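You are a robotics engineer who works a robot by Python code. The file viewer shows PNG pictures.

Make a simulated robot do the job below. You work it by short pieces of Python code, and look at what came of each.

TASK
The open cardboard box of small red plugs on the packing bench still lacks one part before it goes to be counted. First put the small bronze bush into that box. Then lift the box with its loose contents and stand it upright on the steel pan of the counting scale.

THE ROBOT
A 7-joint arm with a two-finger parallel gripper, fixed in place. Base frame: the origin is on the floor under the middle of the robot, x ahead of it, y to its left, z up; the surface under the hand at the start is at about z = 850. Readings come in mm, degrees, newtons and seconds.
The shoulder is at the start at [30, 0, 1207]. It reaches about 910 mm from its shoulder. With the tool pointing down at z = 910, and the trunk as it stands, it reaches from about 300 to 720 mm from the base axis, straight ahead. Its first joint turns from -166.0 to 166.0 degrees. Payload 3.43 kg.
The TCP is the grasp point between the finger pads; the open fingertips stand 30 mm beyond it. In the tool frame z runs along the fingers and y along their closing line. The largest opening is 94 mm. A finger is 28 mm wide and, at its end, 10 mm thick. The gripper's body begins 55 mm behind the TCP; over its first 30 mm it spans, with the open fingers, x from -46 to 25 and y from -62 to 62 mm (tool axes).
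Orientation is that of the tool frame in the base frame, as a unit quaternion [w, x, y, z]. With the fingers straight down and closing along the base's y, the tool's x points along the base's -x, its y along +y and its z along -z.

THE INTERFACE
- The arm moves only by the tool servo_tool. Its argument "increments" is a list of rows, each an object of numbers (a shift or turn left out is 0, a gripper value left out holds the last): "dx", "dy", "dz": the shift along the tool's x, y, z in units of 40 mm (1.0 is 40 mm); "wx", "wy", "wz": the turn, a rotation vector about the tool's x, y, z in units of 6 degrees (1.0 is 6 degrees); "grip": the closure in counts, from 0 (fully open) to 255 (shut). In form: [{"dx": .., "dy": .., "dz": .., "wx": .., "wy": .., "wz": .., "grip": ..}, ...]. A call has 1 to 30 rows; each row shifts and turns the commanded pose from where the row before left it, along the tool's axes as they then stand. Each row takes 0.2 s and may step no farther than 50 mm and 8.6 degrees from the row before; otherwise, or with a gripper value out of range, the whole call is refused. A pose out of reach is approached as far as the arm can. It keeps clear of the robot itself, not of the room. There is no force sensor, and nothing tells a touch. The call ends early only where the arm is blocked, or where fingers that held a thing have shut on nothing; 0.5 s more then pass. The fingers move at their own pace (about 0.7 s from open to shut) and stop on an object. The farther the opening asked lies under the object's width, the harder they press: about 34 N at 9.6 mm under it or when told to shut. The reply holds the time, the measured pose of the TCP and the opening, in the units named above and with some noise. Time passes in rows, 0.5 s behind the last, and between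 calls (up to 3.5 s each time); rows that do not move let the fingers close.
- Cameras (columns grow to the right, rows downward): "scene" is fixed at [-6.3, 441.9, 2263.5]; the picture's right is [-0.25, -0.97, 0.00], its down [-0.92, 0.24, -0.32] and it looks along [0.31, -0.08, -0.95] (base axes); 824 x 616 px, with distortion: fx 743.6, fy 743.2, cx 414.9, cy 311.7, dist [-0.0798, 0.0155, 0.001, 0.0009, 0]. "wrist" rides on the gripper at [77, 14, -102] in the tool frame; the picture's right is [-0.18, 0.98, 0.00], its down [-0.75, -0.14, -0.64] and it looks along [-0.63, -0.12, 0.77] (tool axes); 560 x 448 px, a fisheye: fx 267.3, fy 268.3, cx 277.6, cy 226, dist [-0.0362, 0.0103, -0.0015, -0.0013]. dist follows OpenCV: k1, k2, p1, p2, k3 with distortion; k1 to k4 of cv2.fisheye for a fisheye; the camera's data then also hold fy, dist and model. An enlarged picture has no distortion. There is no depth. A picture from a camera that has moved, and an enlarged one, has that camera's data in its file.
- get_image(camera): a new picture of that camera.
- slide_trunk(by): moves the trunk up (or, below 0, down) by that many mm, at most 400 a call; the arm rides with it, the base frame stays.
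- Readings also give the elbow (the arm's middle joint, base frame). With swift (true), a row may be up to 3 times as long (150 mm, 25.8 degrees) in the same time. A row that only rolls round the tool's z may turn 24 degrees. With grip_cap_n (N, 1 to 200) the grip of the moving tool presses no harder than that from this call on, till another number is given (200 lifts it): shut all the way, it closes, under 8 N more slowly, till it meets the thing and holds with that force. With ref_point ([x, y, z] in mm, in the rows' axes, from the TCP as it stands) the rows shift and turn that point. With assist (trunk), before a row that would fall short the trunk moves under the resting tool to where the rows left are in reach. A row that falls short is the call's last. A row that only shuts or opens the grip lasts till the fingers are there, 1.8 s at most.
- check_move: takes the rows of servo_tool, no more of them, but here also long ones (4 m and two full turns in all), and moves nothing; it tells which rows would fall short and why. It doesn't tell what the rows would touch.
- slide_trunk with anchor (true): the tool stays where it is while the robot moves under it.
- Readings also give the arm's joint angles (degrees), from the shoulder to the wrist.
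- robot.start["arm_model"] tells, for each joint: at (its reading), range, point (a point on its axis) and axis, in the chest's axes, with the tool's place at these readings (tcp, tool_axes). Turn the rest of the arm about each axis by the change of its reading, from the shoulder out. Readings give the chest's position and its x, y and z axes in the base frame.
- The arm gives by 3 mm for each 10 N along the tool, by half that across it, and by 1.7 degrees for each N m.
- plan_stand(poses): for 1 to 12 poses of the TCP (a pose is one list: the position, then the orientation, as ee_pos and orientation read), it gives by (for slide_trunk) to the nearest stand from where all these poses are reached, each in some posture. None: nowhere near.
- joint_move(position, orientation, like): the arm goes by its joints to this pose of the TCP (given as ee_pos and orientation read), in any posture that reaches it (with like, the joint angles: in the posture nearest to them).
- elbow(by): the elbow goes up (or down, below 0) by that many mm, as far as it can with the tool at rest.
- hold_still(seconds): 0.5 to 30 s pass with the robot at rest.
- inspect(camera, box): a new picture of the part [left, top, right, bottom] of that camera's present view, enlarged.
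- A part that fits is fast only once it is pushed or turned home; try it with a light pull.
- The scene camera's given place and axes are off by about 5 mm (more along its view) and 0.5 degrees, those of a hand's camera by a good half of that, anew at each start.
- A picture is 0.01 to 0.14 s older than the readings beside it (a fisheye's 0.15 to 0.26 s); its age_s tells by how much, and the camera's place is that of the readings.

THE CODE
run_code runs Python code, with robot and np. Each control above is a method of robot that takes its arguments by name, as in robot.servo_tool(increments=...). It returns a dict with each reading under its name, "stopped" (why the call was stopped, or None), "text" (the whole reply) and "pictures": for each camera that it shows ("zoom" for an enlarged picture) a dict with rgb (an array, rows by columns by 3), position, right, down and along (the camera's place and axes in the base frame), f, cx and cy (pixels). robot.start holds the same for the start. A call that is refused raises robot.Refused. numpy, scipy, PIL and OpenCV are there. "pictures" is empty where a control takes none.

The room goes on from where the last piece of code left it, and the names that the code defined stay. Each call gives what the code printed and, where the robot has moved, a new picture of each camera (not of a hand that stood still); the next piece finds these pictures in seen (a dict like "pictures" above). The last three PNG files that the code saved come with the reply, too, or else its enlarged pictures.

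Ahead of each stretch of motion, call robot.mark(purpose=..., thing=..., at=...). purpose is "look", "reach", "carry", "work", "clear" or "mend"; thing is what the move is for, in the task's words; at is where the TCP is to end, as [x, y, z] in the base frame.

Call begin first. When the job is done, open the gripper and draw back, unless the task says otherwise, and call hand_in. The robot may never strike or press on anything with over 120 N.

Request:
begin()

```text
The code runs in /workdir/runs/start0.
clock: 0.0
ee_pos: [511.5, -39.6, 1234.0]
orientation: [0.001, 0.0, 1.0, 0.0]
opening: 94.2
joint angles: [9.3, 19.9, 6.0, 93.3, -2.2, 66.9, -2.8]
elbow: [184.8, -20.2, 1536.8]
trunk travel left (down, up): [-216.0, 374.0]
chest position: [1.1, -0.7, 1205.8]
chest axes: [[1.0, 0.0002, -0.0002], [-0.0002, 1.0, 0.0], [0.0002, 0.0, 1.0]]
at 0 s; pictures: scene, wrist
```

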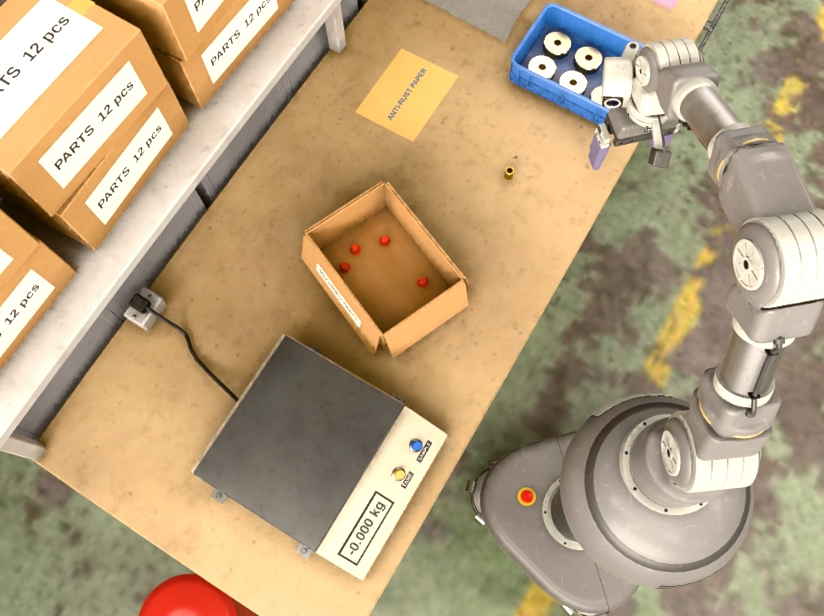

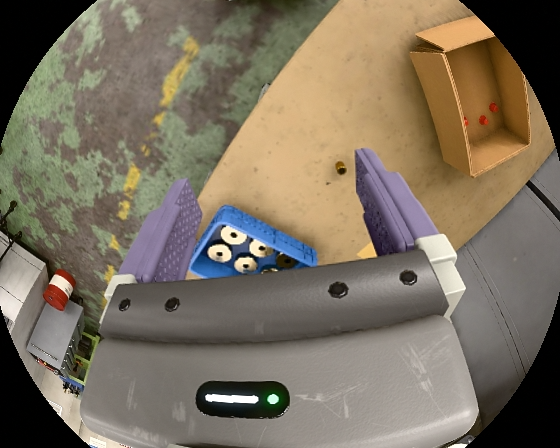

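```python
import numpy as np, cv2
from PIL import Image
print(robot.start.keys())
print(robot.start['arm_model'])
for k,p in robot.start['pictures'].items():
    print(k,{a:b for a,b in p.items() if a!='rgb'})
z1=robot.inspect(camera='scene',box=[280,165,490,370])
z2=robot.inspect(camera='scene',box=[470,140,550,200])
z3=robot.inspect(camera='scene',box=[170,320,470,600])
for z in (z1,z2,z3):
    print({a:b for a,b in z['pictures']['zoom'].items() if a!='rgb'}, z['pictures']['zoom']['rgb'].shape)
print(z1['text'])
```

```text
dict_keys(['stopped', 'text', 'clock', 'ee_pos', 'orientation', 'opening', 'joint angles', 'elbow', 'trunk travel left (down, up)', 'chest position', 'chest axes', 'pictures', 'arm_model'])
{'at': [9.28, 19.92, 5.99, 93.31, -2.22, 66.89, -2.78], 'range': [[-164.0, 164.0], [-84.0, 118.0], [-147.0, 147.0], [2.0, 147.0], [-164.0, 164.0], [-115.0, 115.0], [-172.0, 172.0]], 'point': [[29.8, 0.0, -165.4], [29.7, 0.0, 0.2], [66.4, -6.0, 102.9], [187.3, -21.8, 329.8], [300.7, -28.7, 322.1], [510.6, -38.9, 232.4], [510.6, -38.9, 162.4]], 'axis': [[0.0002, 0.0, -1.0], [0.1612, 0.9869, 0.0], [0.336, -0.0549, 0.9403], [0.0635, 0.9973, 0.0355], [0.9187, -0.0445, -0.3924], [0.0484, 0.9988, -0.0001], [0.0002, -0.0001, -1.0]], 'slides': [False, False, False, False, False, False, False], 'tcp': [510.6, -38.9, 27.4], 'tool_axes': [[-1.0, -0.0001, -0.0002], [-0.0001, 1.0, -0.0001], [0.0002, -0.0001, -1.0]]}
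scene {'position': array([  -6.3,  441.9, 2263.5]), 'right': array([-0.2548, -0.967 ,  0.    ]), 'down': array([-0.9157,  0.2413, -0.3212]), 'along': array([ 0.3106, -0.0818, -0.947 ]), 'f': 743.6, 'cx': 414.9, 'cy': 311.7, 'fy': 743.2, 'dist': array([-0.0798,  0.0155,  0.001 ,  0.0009,  0.    ]), 'model': 'radial', 'age_s': 0.113}
wrist {'position': array([ 435.3,  -23.6, 1334.9]), 'right': array([0.1837, 0.983 , 0.0011]), 'down': array([ 0.7537, -0.1416,  0.6418]), 'along': array([ 0.631 , -0.1171, -0.7669]), 'f': 267.3, 'cx': 277.6, 'cy': 226.0, 'fy': 268.3, 'dist': array([-0.0362,  0.0103, -0.0015, -0.0013]), 'model': 'fisheye', 'age_s': 0.243}
{'position': array([  -6.3,  441.9, 2263.5]), 'right': array([-0.2548, -0.967 ,  0.    ]), 'down': array([-0.9157,  0.2413, -0.3212]), 'along': array([ 0.3106, -0.0818, -0.947 ]), 'f': 2210.6, 'cx': 501.7, 'cy': 439.2, 'age_s': 0.113} (613, 824, 3)
{'position': array([  -6.3,  441.9, 2263.5]), 'right': array([-0.2548, -0.967 ,  0.    ]), 'down': array([-0.9157,  0.2413, -0.3212]), 'along': array([ 0.3106, -0.0818, -0.947 ]), 'f': 7471.2, 'cx': -548.4, 'cy': 1738.9, 'age_s': 0.113} (613, 824, 3)
{'position': array([  -6.3,  441.9, 2263.5]), 'right': array([-0.2548, -0.967 ,  0.    ]), 'down': array([-0.9157,  0.2413, -0.3212]), 'along': array([ 0.3106, -0.0818, -0.947 ]), 'f': 1595.0, 'cx': 620.5, 'cy': -17.9, 'age_s': 0.113} (613, 824, 3)
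2.97 times; it has an f, cx and cy of its own
at 0 s; pictures: 002_zoom.png, 003_zoom.png, 004_zoom.png
```

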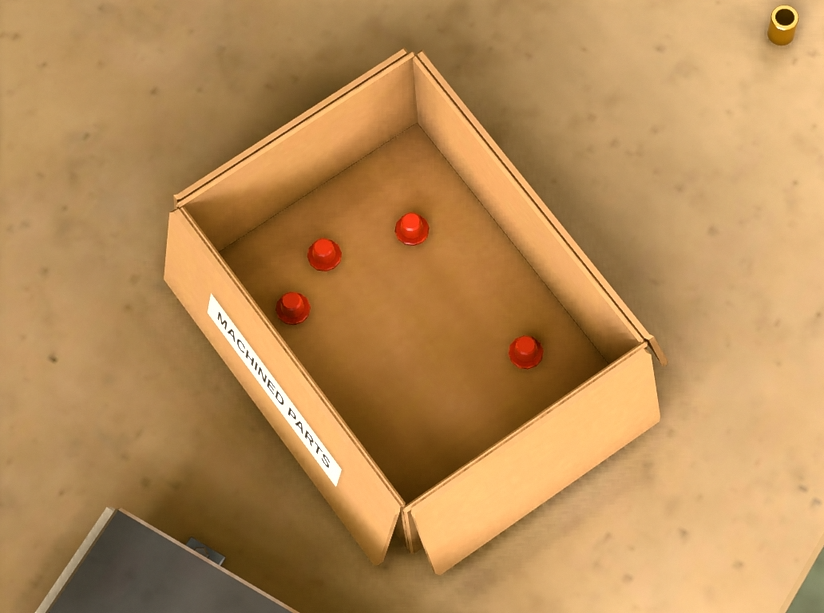

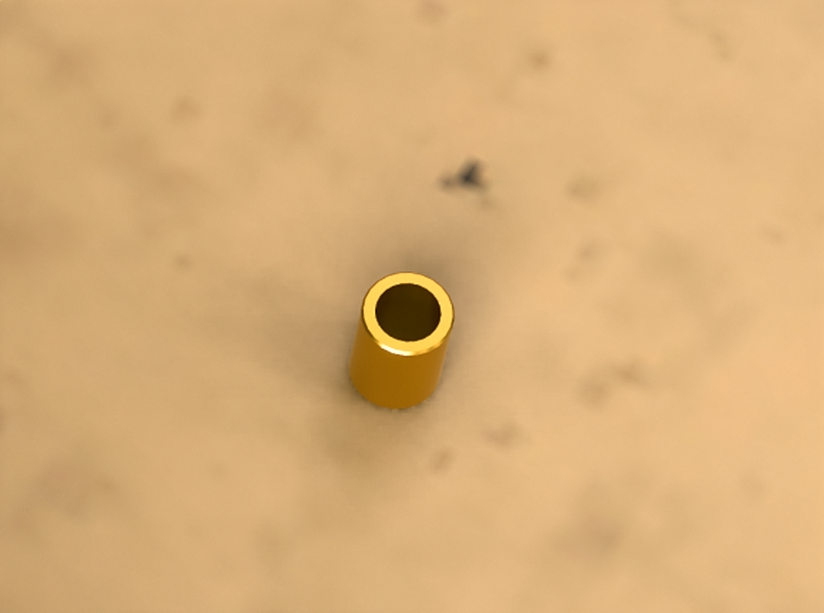

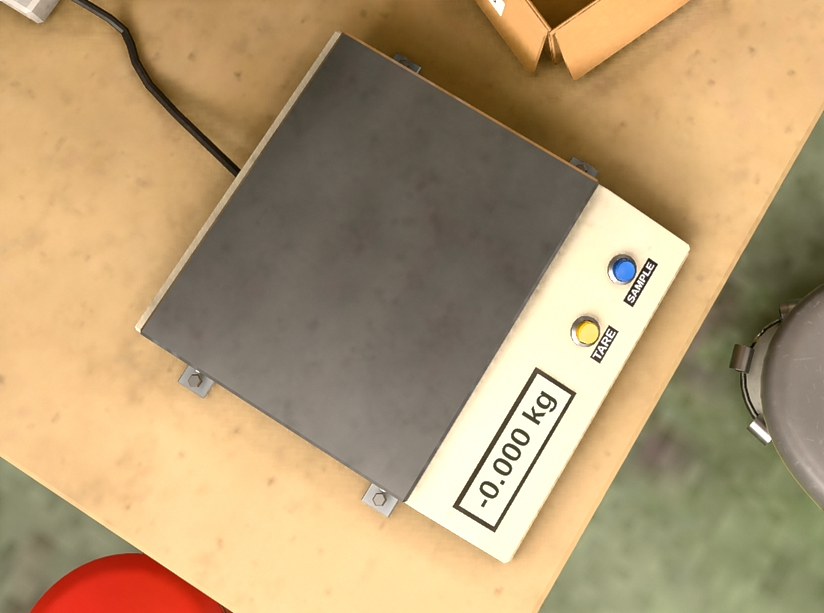

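```python
Z1=z1['pictures']['zoom'];Z2=z2['pictures']['zoom'];Z3=z3['pictures']['zoom']
S0=robot.start['pictures']['scene'];W0=robot.start['pictures']['wrist']
w1=robot.inspect(camera='wrist',box=[400,10,550,185])['pictures']['zoom']
w2=robot.inspect(camera='wrist',box=[300,130,380,200])['pictures']['zoom']
for z in (w1,w2):
    print({a:b for a,b in z.items() if a!='rgb'}, z['rgb'].shape)
```

```text
{'position': array([ 435.3,  -23.6, 1334.9]), 'right': array([0.1837, 0.983 , 0.0011]), 'down': array([ 0.7537, -0.1416,  0.6418]), 'along': array([ 0.631 , -0.1171, -0.7669]), 'f': 283.2, 'cx': -47.6, 'cy': 607.3, 'age_s': 0.243} (560, 560, 3)
{'position': array([ 435.3,  -23.6, 1334.9]), 'right': array([0.1837, 0.983 , 0.0011]), 'down': array([ 0.7537, -0.1416,  0.6418]), 'along': array([ 0.631 , -0.1171, -0.7669]), 'f': 1631.6, 'cx': -137.5, 'cy': 685.3, 'age_s': 0.243} (560, 560, 3)
at 0 s; pictures: 005_zoom.png, 006_zoom.png
```

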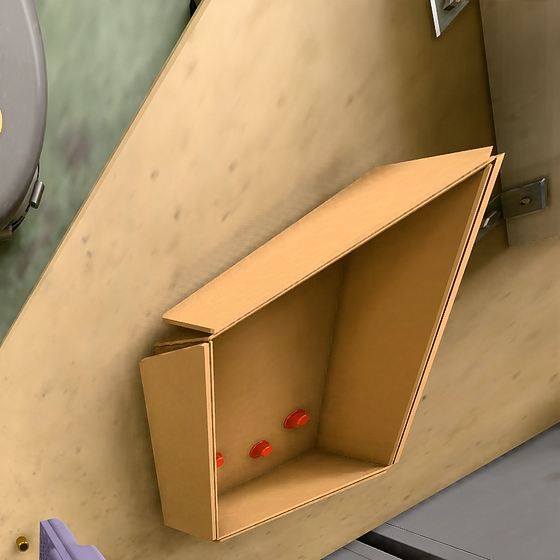

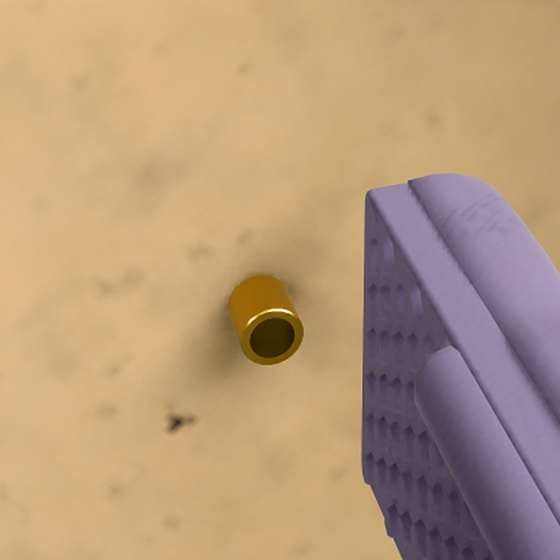

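```python
np.set_printoptions(precision=1,suppress=True)
def ray(p,uv):
    u,v=uv
    if 'model' in p:
        K=np.array([[p['f'],0,p['cx']],[0,p['fy'],p['cy']],[0,0,1.]])
        pt=np.array([[[u,v]]],float)
        n=(cv2.fisheye.undistortPoints(pt,K,np.array(p['dist'])) if p['model']=='fisheye' else cv2.undistortPoints(pt,K,np.array(p['dist'])))[0,0]
    else: n=((u-p['cx'])/p['f'],(v-p['cy'])/p['f'])
    d=n[0]*np.array(p['right'])+n[1]*np.array(p['down'])+np.array(p['along'])
    return np.array(p['position'],float),d/np.linalg.norm(d)
def onz(p,uv,z):
    o,d=ray(p,uv);return o+d*(z-o[2])/d[2]
def tri(*obs):
    A=np.zeros((3,3));b=np.zeros(3);R=[ray(p,uv) for p,uv in obs]
    for o,d in R:
        M=np.eye(3)-np.outer(d,d);A+=M;b+=M@o
    x=np.linalg.solve(A,b)
    return x,np.array([np.linalg.norm(np.cross(x-o,d)) for o,d in R])
def proj(p,X):
    X=np.atleast_2d(np.array(X,float))-p['position']
    c=X@np.array([p['right'],p['down'],p['along']]).T
    if 'model' in p:
        K=np.array([[p['f'],0,p['cx']],[0,p['fy'],p['cy']],[0,0,1.]])
        f=cv2.fisheye.projectPoints if p['model']=='fisheye' else cv2.projectPoints
        return f(c.reshape(-1,1,3),np.zeros(3),np.zeros(3),K,np.array(p['dist']))[0].reshape(-1,2)
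    return np.c_[c[:,0]/c[:,2]*p['f']+p['cx'],c[:,1]/c[:,2]*p['f']+p['cy']]
print('bush top',tri((Z2,(408,312)),(w2,(272,337))))
print('spot',tri((Z2,(470,177)),(w2,(176,423))))
print('bush bottom', onz(Z2,(396,368),850),onz(w2,(260,301),850))
print('box corners')
print('top(far right)',tri((Z1,(413,56)),(w1,(218,540))))
print('left',tri((Z1,(181,208)),(w1,(390,466))))
print('bottom',tri((Z1,(405,508)),(w1,(493,158))))
print('right',tri((Z1,(645,343)),(w1,(212,339))))
print('plugs',tri((Z1,(292,301)),(w1,(301,418))),tri((Z1,(323,247)),(w1,(264,449))))
print('flap',tri((Z1,(661,419)),(w1,(163,318))),tri((Z1,(438,574)),(w1,(376,167))))
print('flap r',tri((Z1,(667,360)),(w1,(140,360))))
print('scale foot',tri((Z3,(408,62)),(w1,(526,201))))
for z in (900,920,940,960):
    P=np.array([onz(Z3,uv,z) for uv in [(342,33),(598,182),(405,502),(141,332)]]);print(z,P,np.linalg.norm(P-np.roll(P,1,0),axis=1),P.mean(0))
print([onz(Z3,uv,855) for uv in [(196,380),(380,498),(408,62),(584,170)]])
```

```text
bush top (array([689.7,  54. , 895.7]), array([3.1, 3.1]))
spot (array([728. ,  26. , 873.9]), array([3.3, 3.3]))
bush bottom [704.2  46.7 850. ] [698.5  58.7 850. ]
box corners
top(far right) (array([691.9, 318.3, 961.1]), array([2.2, 2.2]))
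left (array([625. , 489.4, 957.7]), array([2.2, 2.2]))
bottom (array([391.8, 397.6, 957.6]), array([2.1, 2.1]))
right (array([458.9, 225.6, 962.3]), array([0.5, 0.5]))
plugs (array([575.2, 433.7, 877.2]), array([4.4, 4.4])) (array([608.5, 404.4, 876.1]), array([4.9, 4.9]))
flap (array([434. , 217.3, 882.7]), array([0.6, 0.6])) (array([367.8, 385. , 878.1]), array([1.7, 1.7]))
flap r (array([469.6, 201.1, 884. ]), array([2.4, 2.4]))
scale foot (array([416.9, 525.4, 890.7]), array([2.5, 2.5]))
900 [[457.9 576.9 900. ]
 [269.1 389.5 900. ]
 [ 54.  607.2 900. ]
 [243.4 792.8 900. ]] [304.4 265.9 306.  265.1] [256.1 591.6 900. ]
920 [[451.1 574.9 920. ]
 [265.1 390.3 920. ]
 [ 53.2 604.8 920. ]
 [239.7 787.6 920. ]] [299.9 262.  301.5 261.2] [252.3 589.4 920. ]
940 [[444.2 572.9 940. ]
 [261.1 391.1 940. ]
 [ 52.3 602.4 940. ]
 [236.1 782.5 940. ]] [295.4 258.1 297.  257.3] [248.4 587.2 940. ]
960 [[437.4 570.9 960. ]
 [257.  391.8 960. ]
 [ 51.4 599.9 960. ]
 [232.4 777.4 960. ]] [291.  254.2 292.5 253.5] [244.6 585.  960. ]
[array([199.4, 765.2, 855. ]), array([ 64.5, 632.3, 855. ]), array([430.5, 528.4, 855. ]), array([292. , 397.2, 855. ])]
at 0 s; pictures: none, as the robot has not moved
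```

```python
from scipy.spatial.transform import Rotation as Rot, Slerp
R0=Rot.from_quat([0,1,0,0])
def Ryaw(y): return Rot.from_euler('z',y,degrees=True)*R0
def q_of(R): x,y,z,w=R.as_quat(); return [float(w),float(x),float(y),float(z)]
def R_of(q): return Rot.from_quat([q[1],q[2],q[3],q[0]])
def pose(p,y): return [float(a) for a in p]+q_of(Ryaw(y))
poses=[pose((700,56,884),22),pose((700,56,1010),22),pose((545,350,1020),22),pose((545,350,888),22),pose((580,272,940),22),pose((580,272,1100),22),pose((187,524,1100),-45),pose((187,524,1020),-45)]
print(robot.plan_stand(poses=poses)['text'])
def rows_from(p0,R0_,P,Rs,G=None):
    rows=[];p=np.array(p0,float);R=R0_
    for i,(pn,Rn) in enumerate(zip(P,Rs)):
        d=R.inv().apply(np.array(pn)-p)/40; w=np.degrees((R.inv()*Rn).as_rotvec())/6
        r=dict(dx=float(d[0]),dy=float(d[1]),dz=float(d[2]),wx=float(w[0]),wy=float(w[1]),wz=float(w[2]))
        if G is not None and G[i] is not None: r['grip']=int(round(G[i]))
        rows.append(r);p=np.array(pn,float);R=Rn
    return rows
st=robot.start
rows=rows_from(st['ee_pos'],R_of(st['orientation']),[p[:3] for p in [poses[1],poses[0],poses[1],poses[2],poses[3],poses[2],poses[4],poses[5],poses[6],poses[7]]],[Ryaw(22)]*8+[Ryaw(-45)]*2)
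print(robot.check_move(increments=rows)['text'])
# bench & shelf
print('bench back edge',onz(S0,(42,461),850),onz(S0,(338,52),850),'front',onz(S0,(372,612),850),onz(S0,(620,178),850))
for z in (1100,1200,1300,1400): print(z,onz(S0,(0,448),z),onz(S0,(340,2),z))
a=robot.inspect(camera='scene',box=[0,0,400,300]);b=robot.inspect(camera='scene',box=[560,20,730,180])
ZG0=b['pictures']['zoom']
```

```text
by: None
every row is in reach
bench back edge [ 347.3 1090.3  850. ] [1114.9  330.2  850. ] front [-70.5 538.3 850. ] [ 639.4 -185.6  850. ]
1100 [ 322.3 1041.2 1100. ] [1033.2  320.1 1100. ]
1200 [ 294.1  989.6 1200. ] [ 943.9  330.6 1200. ]
1300 [ 265.8  938.1 1300. ] [ 854.5  341.1 1300. ]
1400 [ 237.6  886.6 1400. ] [ 765.2  351.5 1400. ]
at 0 s; pictures: scene, wrist, 009_zoom.png, 010_zoom.png
```

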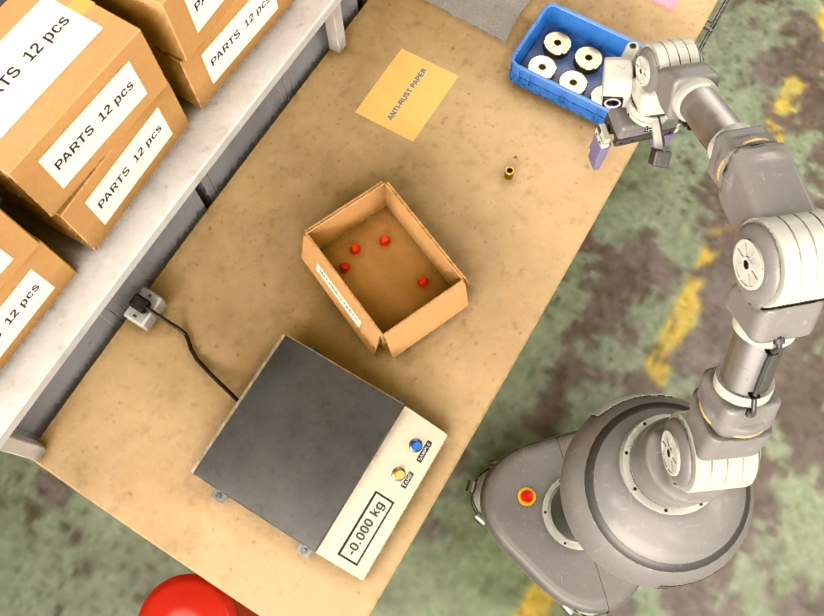

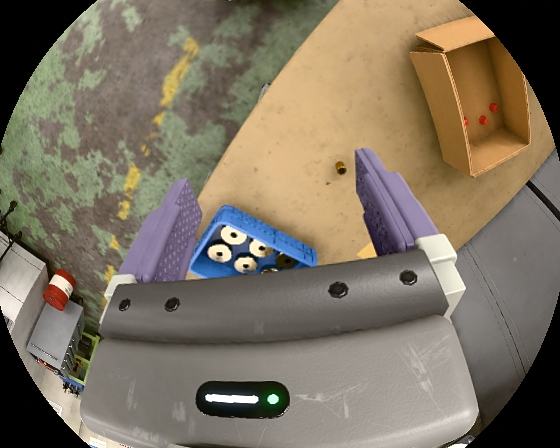

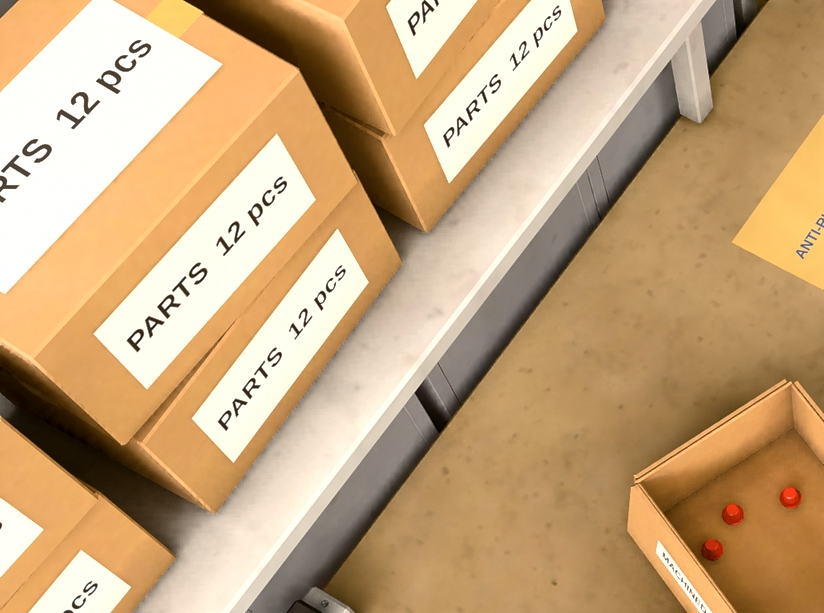

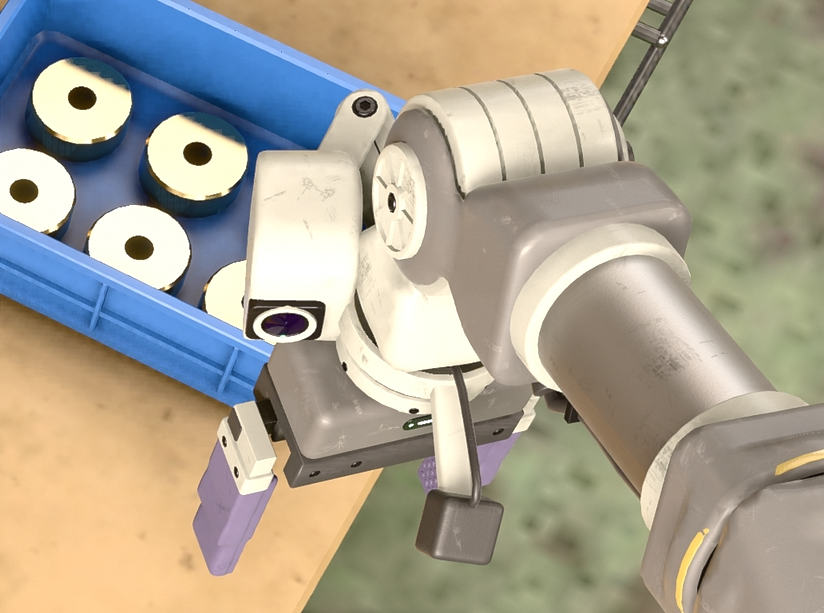

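```python
for p in poses: print(np.array(p[:3]),robot.plan_stand(poses=[p])['text'])
for p in [(710,56,880),(720,56,875),(740,56,875)]:
    rows=rows_from(st['ee_pos'],R_of(st['orientation']),[(690,50,1000),p],[Ryaw(22)]*2)
    print(p,robot.check_move(increments=rows)['text'])
```

```text
[700.  56. 884.] by: None
[ 700.   56. 1010.] by: None
[ 545.  350. 1020.] by: 0.0
[545. 350. 888.] by: -100.0
[580. 272. 940.] by: 0.0
[ 580.  272. 1100.] by: 100.0
[ 187.  524. 1100.] by: 0.0
[ 187.  524. 1020.] by: 0.0
(710, 56, 880) every row is in reach
(720, 56, 875) every row is in reach
(740, 56, 875) would fall short: row 2 (row 2: the arm is stretched; short by 34.0 mm and 0.0 degrees; no clear posture reaches the last pose from here; it does with the tool turned by [11.0, -28.0, 0.0] degrees about the base axes; with assist the robot looks for a place from which the rows are in reach)
at 0 s; pictures: scene, wrist
```

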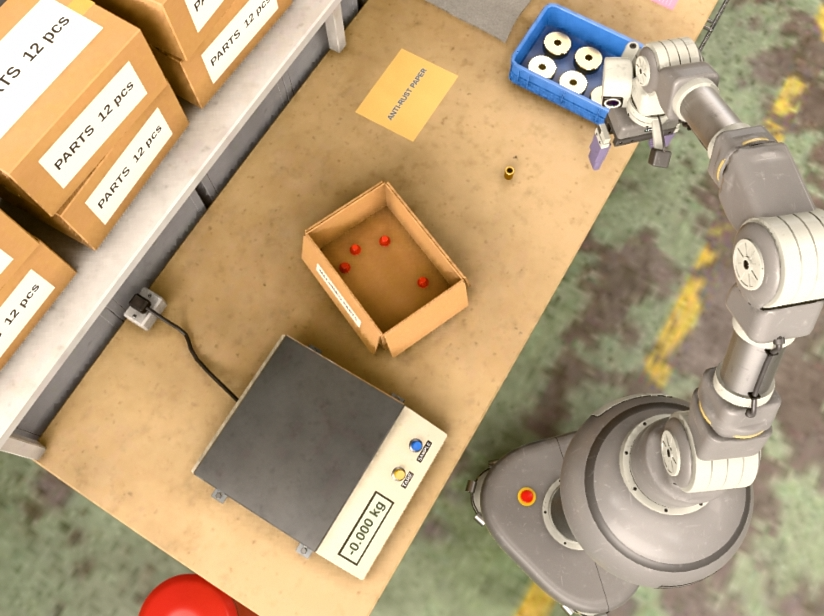

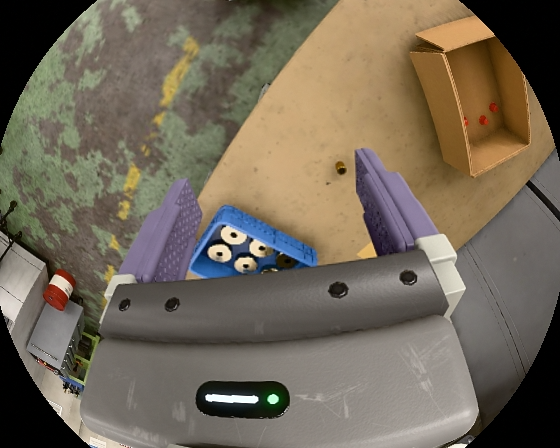

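```python
from scipy.special import comb
def bez(ctrl,n=400):
    c=np.array(ctrl,float);k=len(c)-1;t=np.linspace(0,1,n)[:,None]
    return sum(comb(k,i)*t**i*(1-t)**(k-i)*c[i] for i in range(k+1))
def ease(n,a=0.3,b=0.3):
    t=(np.arange(2000)+.5)/2000
    v=np.minimum(1,np.minimum(np.sin(np.clip(t/a,0,1)*np.pi/2),np.sin(np.clip((1-t)/b,0,1)*np.pi/2)))
    s=np.r_[0,np.cumsum(v)];s/=s[-1]
    return np.interp(np.arange(1,n+1)/n,np.linspace(0,1,2001),s)
def along(curve,s):
    L=np.r_[0,np.cumsum(np.linalg.norm(np.diff(curve,axis=0),axis=1))]
    return np.c_[[np.interp(s*L[-1],L,curve[:,i]) for i in range(3)]].T
def cnt(mm): return (94-mm)/94*255
cur_p=np.array(st['ee_pos'],float);cur_R=R_of(st['orientation'])
tgt=np.array([696,57,965.])
s=ease(13);P=along(bez([cur_p,[690,54,1110],tgt]),s)
Rs=Slerp([0,1],Rot.concatenate([cur_R,Ryaw(22)]))(np.clip(s/0.9,0,1))
rows=rows_from(cur_p,cur_R,P,Rs,[None]*4+[cnt(52)]*9)
robot.mark(purpose='reach',thing='small bronze bush',at=tgt.tolist())
r=robot.servo_tool(increments=rows);print(r['text'])
cmd_p=tgt.copy();cmd_R=Ryaw(22)
```

```text
clock: 3.2
ee_pos: [694.4, 57.9, 964.8]
orientation: [-0.004, -0.189, 0.982, 0.0]
opening: 52.6
joint angles: [-1.6, 70.3, 8.7, 48.1, -9.4, 62.5, -13.0]
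elbow: [384.6, 12.6, 1294.3]
joints allow a turn about the tool's z of: [200.0, -170.0]
trunk travel left (down, up): [-216.0, 374.0]
chest position: [1.1, -0.7, 1205.8]
chest axes: [[1.0, 0.0, -0.0003], [0.0, 1.0, 0.0], [0.0003, 0.0, 1.0]]
at 3 s; pictures: scene, wrist
```

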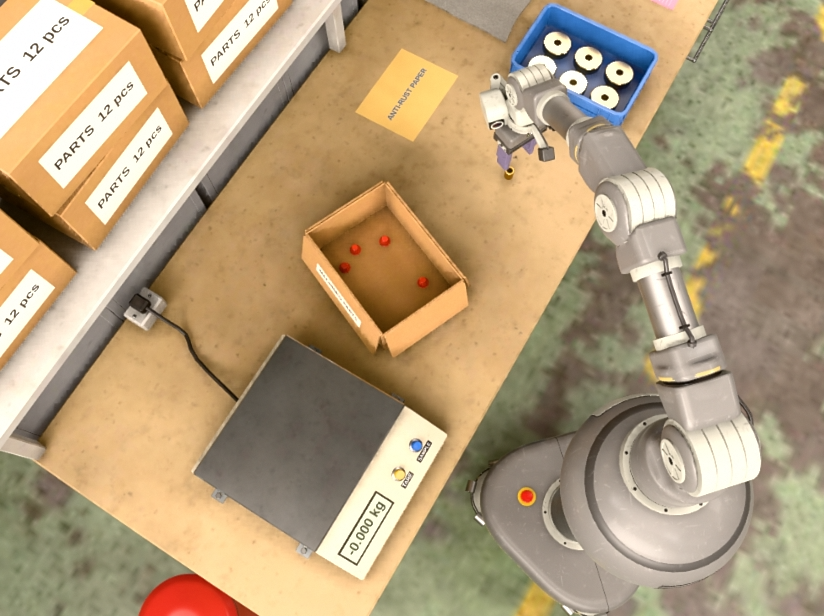

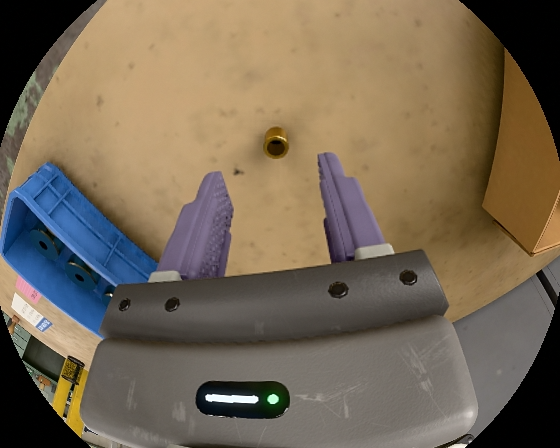

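```python
W1=seen['wrist'];S1=seen['scene']
w3=robot.inspect(camera='wrist',box=[195,100,355,220])['pictures']['zoom']
Z4=robot.inspect(camera='scene',box=[465,110,575,192])['pictures']['zoom']
w4=robot.inspect(camera='wrist',box=[80,10,300,200])['pictures']['zoom']
for z in (W1,w3,Z4): print({a:b for a,b in z.items() if a!='rgb'})
```

```text
{'position': array([ 617.5,   42.6, 1067.2]), 'right': array([-0.2,  1. , -0. ]), 'down': array([0.8, 0.2, 0.6]), 'along': array([ 0.6,  0.1, -0.8]), 'f': 267.3, 'cx': 277.6, 'cy': 226.0, 'fy': 268.3, 'dist': array([-0.,  0., -0., -0.]), 'model': 'fisheye', 'age_s': 0.239}
{'position': array([ 617.5,   42.6, 1067.2]), 'right': array([-0.2,  1. , -0. ]), 'down': array([0.8, 0.2, 0.6]), 'along': array([ 0.6,  0.1, -0.8]), 'f': 825.4, 'cx': 289.8, 'cy': 509.4, 'age_s': 0.239}
{'position': array([  -6.3,  441.9, 2263.5]), 'right': array([-0.3, -1. ,  0. ]), 'down': array([-0.9,  0.2, -0.3]), 'along': array([ 0.3, -0.1, -0.9]), 'f': 5442.6, 'cx': -363.5, 'cy': 1492.2, 'age_s': 0.108}
at 3 s; pictures: 026_zoom.png, 027_zoom.png, 028_zoom.png
```

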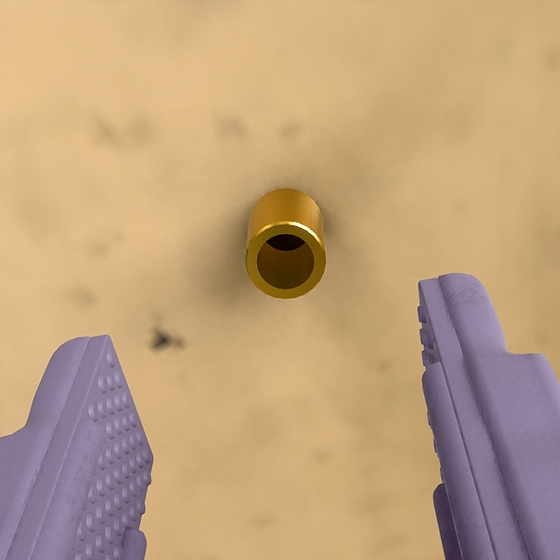

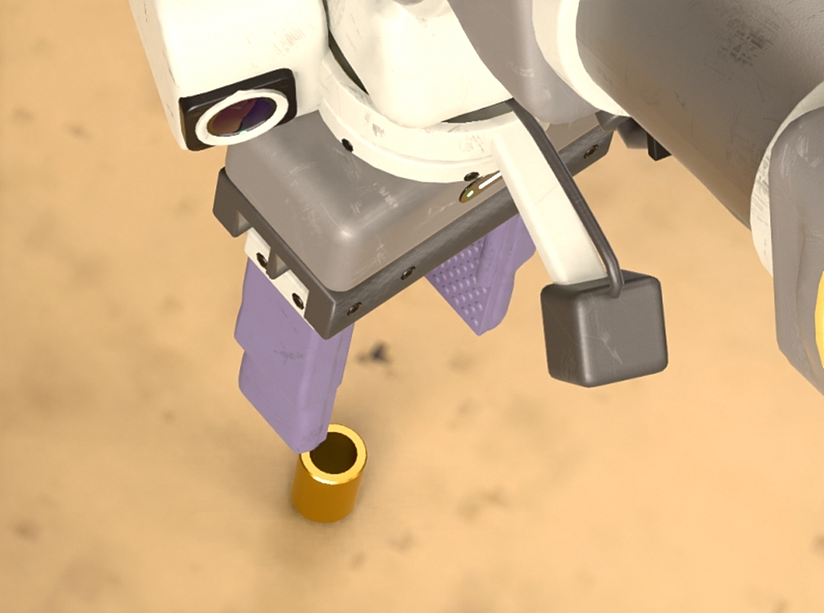

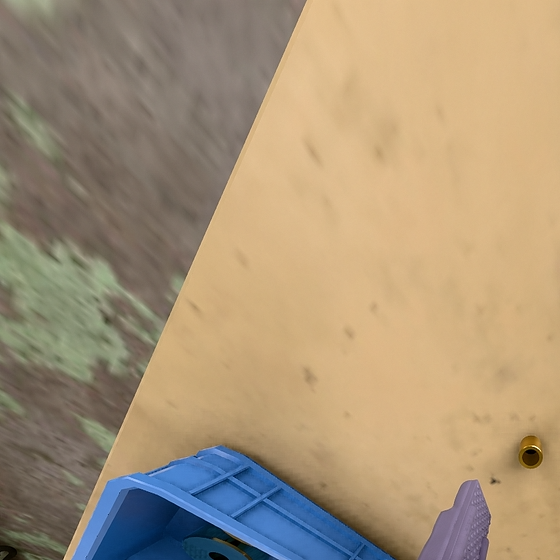

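```python
print('bush top ww',tri((w3,(285.5,260)),(w2,(272,337))))
print('bush top ws',tri((w3,(285.5,260)),(Z2,(408,312))))
print('spot ww',tri((w3,(161,340)),(w2,(176,423))))
print('spot ws',tri((w3,(161,340)),(Z2,(470,177))))
for z in (845,850,855,860):
    b=onz(w3,(285.5,222),z)
    o,d=ray(w3,(285.5,260)); t=np.dot(b[:2]-o[:2],d[:2])/np.dot(d[:2],d[:2]); top=o+d*t
    print(z,'bottom',b,'top',top,'dia',np.linalg.norm(onz(w3,(245,260),top[2])-onz(w3,(327,260),top[2])))
p1=np.array(r['ee_pos']);R1=R_of(r['orientation'])
for x in (14,10):
  tips=p1+R1.apply([[x,26.3,30],[x,-26.3,30],[-x,26.3,30],[-x,-26.3,30]])
  print(proj(w3,tips),proj(Z4,tips))
print('tip', R1.inv().apply(tri((w3,(108,336)),(Z4,(478,334)))[0]-p1))
for uv in [(108,336),(420,281),(153,459)]: print(R1.inv().apply(onz(w3,uv,p1[2]-30)-p1))
```

```text
bush top ww (array([694. ,  56.6, 881.9]), array([0.1, 0.1]))
bush top ws (array([686.5,  55.5, 904.6]), array([1.9, 1.9]))
spot ww (array([735. ,  28.5, 856.2]), array([0.3, 0.3]))
spot ws (array([719.5,  30.5, 890.1]), array([3.2, 3.2]))
845 bottom [698.7  57.5 845. ] top [698.7  57.6 870.5] dia 20.286740606941752
850 bottom [696.9  57.1 850. ] top [696.8  57.2 874.9] dia 19.83024329355419
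855 bottom [695.   56.8 855. ] top [695.   56.9 879.4] dia 19.373745980166678
860 bottom [693.2  56.5 860. ] top [693.2  56.6 883.8] dia 18.91724866677916
[[427.5 283.7]
 [129.4 334.2]
 [438.6 419.5]
 [172.3 459.4]] [[290.7 468.4]
 [438.7 368.4]
 [227.2 396.7]
 [374.9 297.7]]
[[429.3 305.2]
 [136.2 353.9]
 [437.2 402. ]
 [166.7 443.2]] [[281.5 458.1]
 [429.6 358.2]
 [236.2 406.9]
 [384.  307.7]]
tip [ 32.2 -17.4 -14.1]
[ 14.3 -30.2  30.1]
[14.6 25.1 30.2]
[-13.1 -30.   29.9]
at 3 s; pictures: none, as the robot has not moved
```

```python
tgt=np.array([696,58.6,890.])
s=ease(5,0.3,0.6);P=along(bez([cmd_p,tgt]),s)
rows=rows_from(cmd_p,cmd_R,P,[cmd_R]*5)+[dict(grip=255)]
robot.mark(purpose='reach',thing='small bronze bush',at=tgt.tolist())
r=robot.servo_tool(increments=rows,grip_cap_n=20);print(r['text'])
cmd_p=tgt.copy()
w5=robot.inspect(camera='wrist',box=[195,100,355,220])['pictures']['zoom']
Z5=robot.inspect(camera='scene',box=[465,110,575,192])['pictures']['zoom']
r2=r
```

```text
clock: 6.9
ee_pos: [695.1, 58.8, 889.6]
orientation: [0.002, -0.19, 0.982, 0.001]
opening: 0.2
joint angles: [-2.0, 78.4, 8.2, 44.6, -9.6, 57.5, -13.1]
elbow: [393.5, 18.2, 1243.5]
joints allow a turn about the tool's z of: [200.0, -170.0]
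trunk travel left (down, up): [-216.0, 374.0]
chest position: [1.2, -0.7, 1205.8]
chest axes: [[1.0, 0.0, -0.0004], [0.0, 1.0, 0.0], [0.0004, 0.0, 1.0]]
at 7 s; pictures: scene, wrist, 030_zoom.png, 031_zoom.png
```

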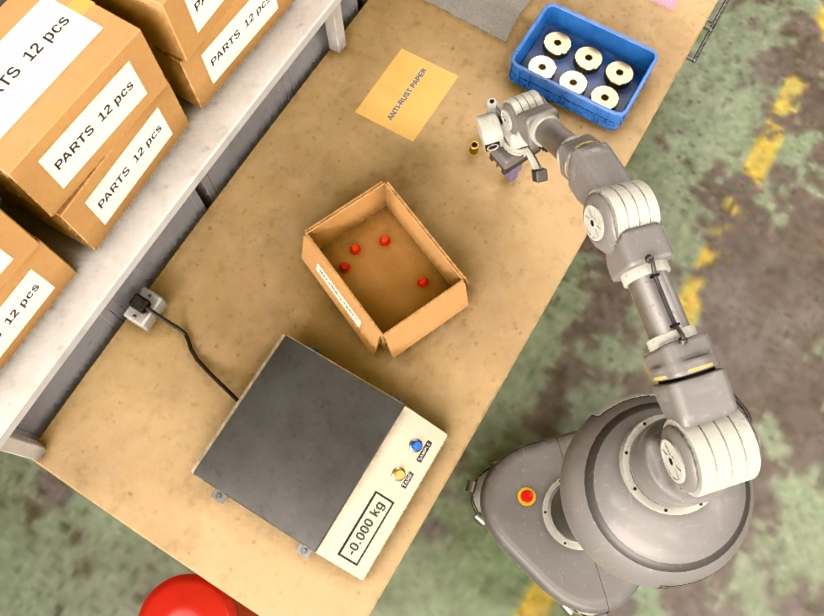

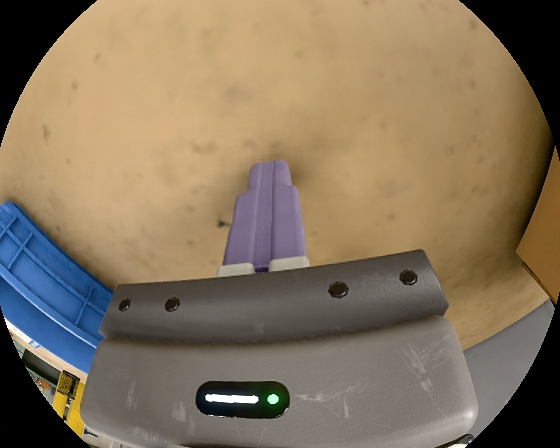

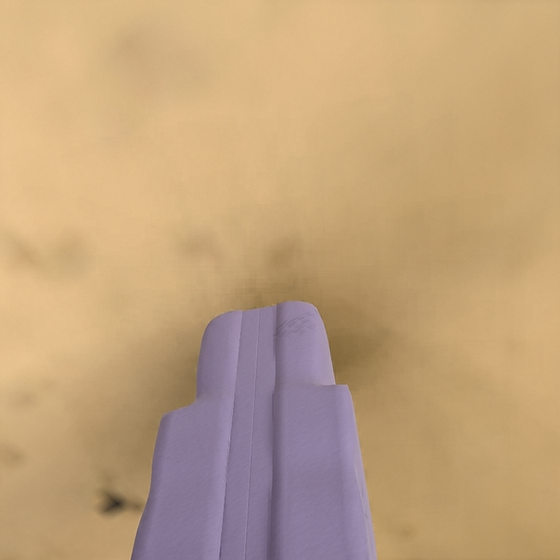

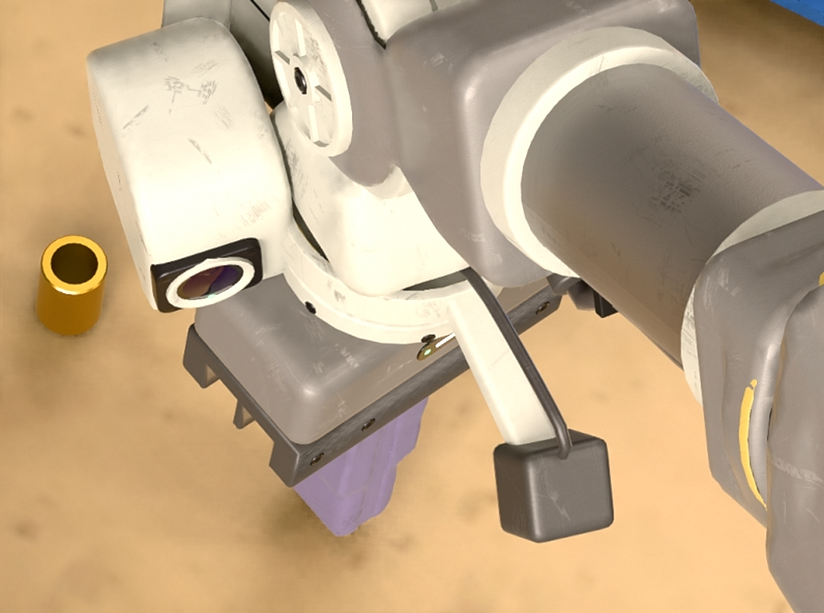

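```python
W2=seen['wrist'];S2=seen['scene']
print('spot',tri((w3,(161,340)),(w5,(109,502))),tri((w3,(161,340)),(w5,(109,502)),(w2,(176,423))))
print('spots2',tri((w3,(290,131)),(w5,(283,255))),tri((w3,(229,126)),(w5,(198,246))),tri((w3,(82,297)),(w5,(8,455))))
p2=np.array(r2['ee_pos']);R2=R_of(r2['orientation'])
tips=p2+R2.apply([[14,0,30],[-14,0,30],[14,10,30],[14,-10,30]])
print(proj(w5,tips),proj(Z5,tips))
Z6=robot.inspect(camera='scene',box=[440,115,560,205])['pictures']['zoom']
Image.fromarray(np.hstack([cv2.resize(W1['rgb'],None,fx=1.6,fy=1.6,interpolation=cv2.INTER_CUBIC),cv2.resize(W2['rgb'],None,fx=1.6,fy=1.6,interpolation=cv2.INTER_CUBIC)])).save('a.png')
Image.fromarray(Z6['rgb']).save('b.png')
w6=robot.inspect(camera='wrist',box=[190,140,340,290])['pictures']['zoom']
Image.fromarray(w6['rgb']).save('c.png')
print(onz(Z5,(73,263),880),onz(Z2,(408,312),880))
```

```text
spot (array([736. ,  28.3, 853.6]), array([0.2, 0.2])) (array([736. ,  28.4, 854.1]), array([0.2, 0.4, 0.5]))
spots2 (array([671.2,  53.4, 862.1]), array([0.2, 0.2])) (array([674.1,  39.4, 857.8]), array([0.5, 0.5])) (array([727.7,   6.3, 853. ]), array([0.7, 0.7]))
[[270.9 309.8]
 [299.6 441.3]
 [328.4 299.9]
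 [214.4 319.5]] [[327.5 548.2]
 [266.9 479.1]
 [300.6 566.6]
 [354.4 529.9]]
[780.  103.6 880. ] [701.1  48.8 880. ]
at 7 s; pictures: a.png, b.png, c.png
```

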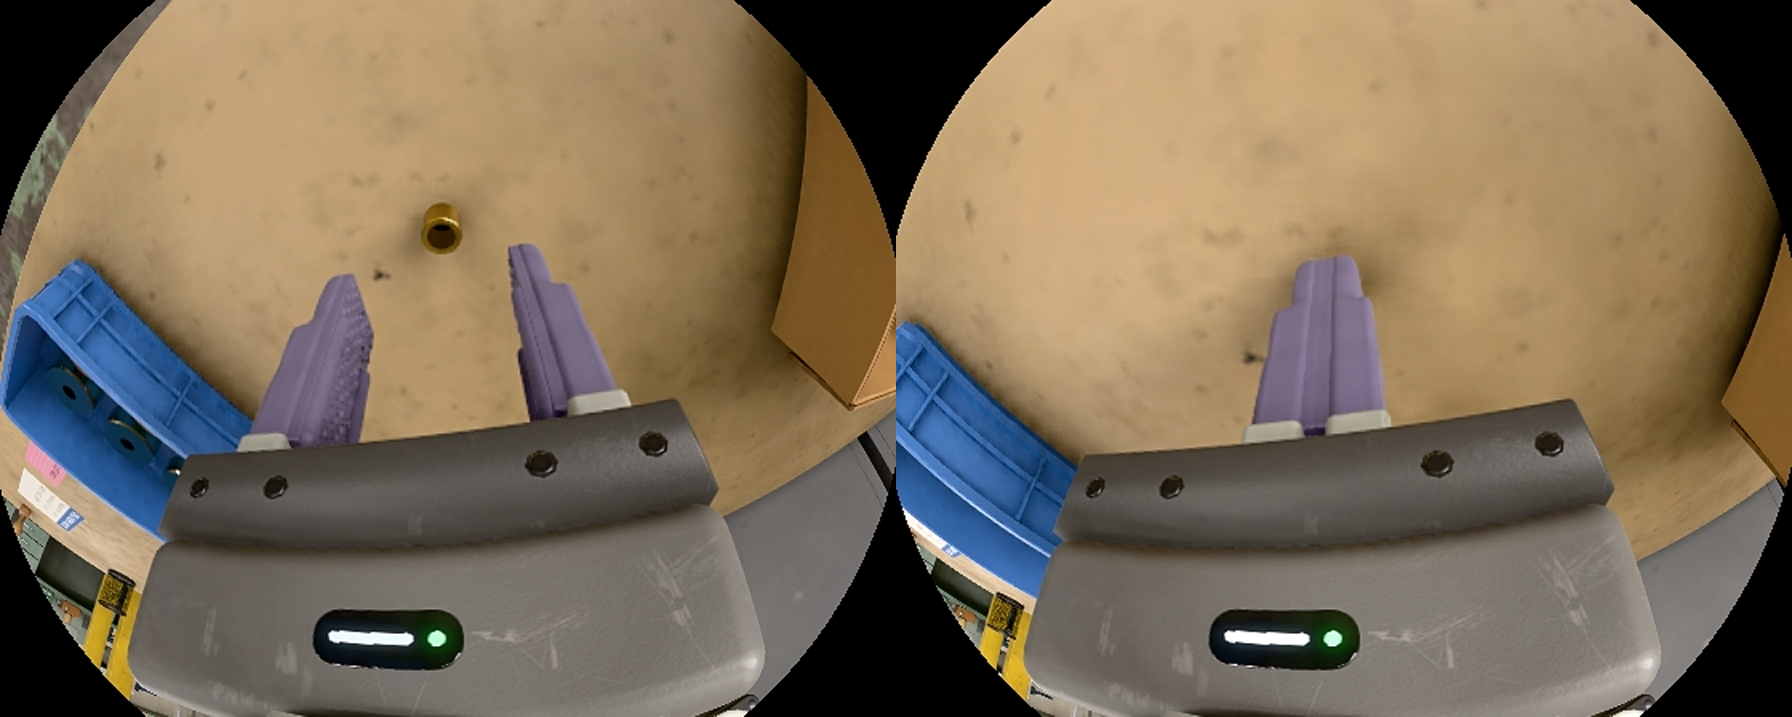

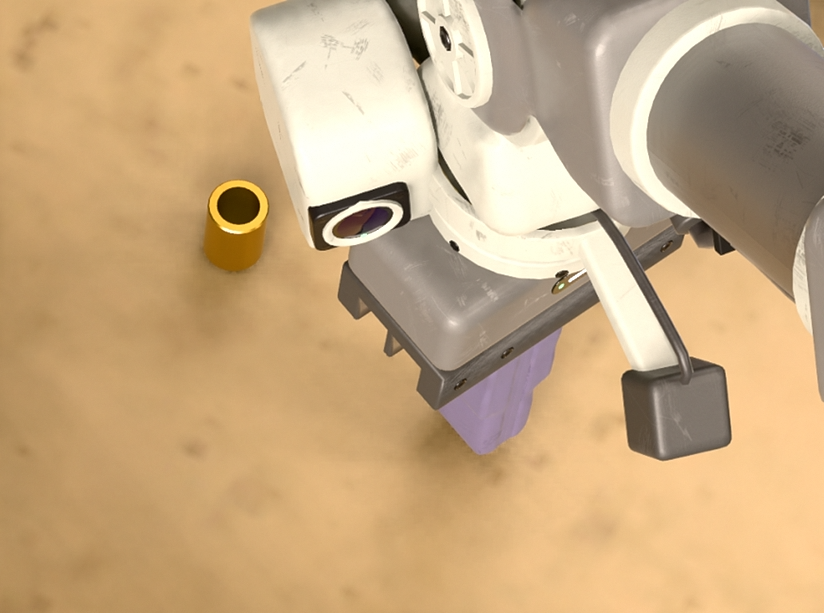

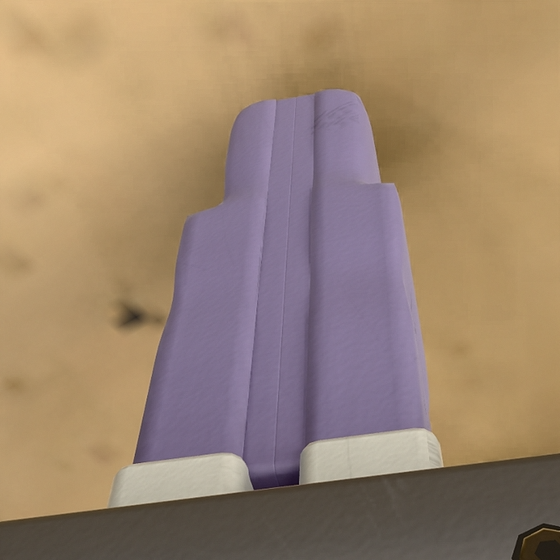

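```python
def Rt(y,t): return Rot.from_euler('z',y,degrees=True)*Rot.from_euler('y',-t,degrees=True)*R0
bush=np.array([773.4,114.2])
for t in (15,18,20,22,25):
    Rg=Rt(22,t);u=np.array([np.cos(np.radians(22)),np.sin(np.radians(22))])
    for extra in (0,12):
        g=np.r_[bush+(extra-8)*u,889]
        pre=g-Rg.apply([0,0,45])
        print(t,extra,Rg.apply([0,0,1]),robot.check_move(increments=rows_from(cmd_p,cmd_R,[pre,g],[Rg,Rg]))['text'])
```

```text
15 0 [ 0.2  0.1 -1. ] every row is in reach
15 12 [ 0.2  0.1 -1. ] would fall short: row 2 (row 2: the arm is stretched; short by 23.0 mm and 0.0 degrees; the last pose is in reach with the trunk moved by -100.0 mm; with assist the robot looks for a place from which the rows are in reach)
18 0 [ 0.3  0.1 -1. ] every row is in reach
18 12 [ 0.3  0.1 -1. ] every row is in reach
20 0 [ 0.3  0.1 -0.9] every row is in reach
20 12 [ 0.3  0.1 -0.9] every row is in reach
22 0 [ 0.3  0.1 -0.9] every row is in reach
22 12 [ 0.3  0.1 -0.9] every row is in reach
25 0 [ 0.4  0.2 -0.9] every row is in reach
25 12 [ 0.4  0.2 -0.9] every row is in reach
at 7 s; pictures: scene, wrist
```

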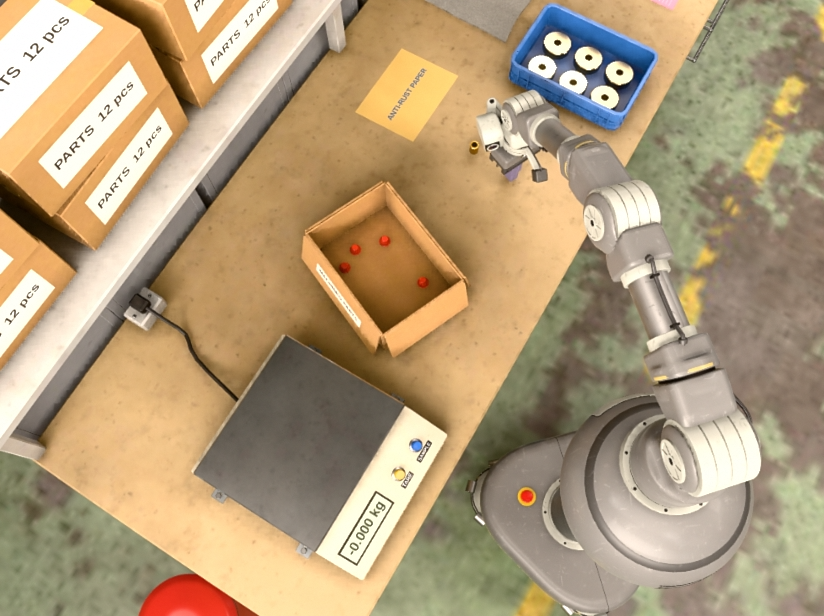

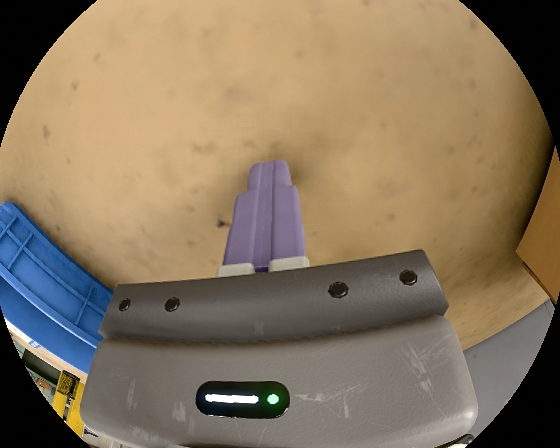

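```python
Rg=Rt(22,20);g=np.r_[bush-7.5*u,889];pre=g-Rg.apply([0,0,36])
s=ease(7,0.3,0.4);P=along(bez([cmd_p,[710,70,928],pre]),s)
Rs=Slerp([0,1],Rot.concatenate([cmd_R,Rg]))(s)
rows=rows_from(cmd_p,cmd_R,P,Rs,[cnt(46)]*7)
robot.mark(purpose='mend',thing='small bronze bush',at=pre.tolist())
r=robot.servo_tool(increments=rows);print(r['text']);r3=r
cmd_p=pre.copy();cmd_R=Rg
w7=robot.inspect(camera='wrist',box=[195,110,355,240])['pictures']['zoom']
Z7=robot.inspect(camera='scene',box=[435,100,545,182])['pictures']['zoom']
```

```text
clock: 8.9
ee_pos: [752.6, 107.4, 921.8]
orientation: [0.169, -0.187, 0.967, 0.033]
opening: 46.2
joint angles: [-2.5, 75.1, 11.4, 48.4, -7.9, 37.9, -12.9]
elbow: [391.2, 23.8, 1263.8]
joints allow a turn about the tool's z of: [210.0, -180.0]
trunk travel left (down, up): [-216.0, 374.0]
chest position: [1.2, -0.6, 1205.8]
chest axes: [[1.0, 0.0, -0.0003], [0.0, 1.0, 0.0], [0.0003, 0.0, 1.0]]
at 9 s; pictures: scene, wrist, 047_zoom.png, 048_zoom.png
```

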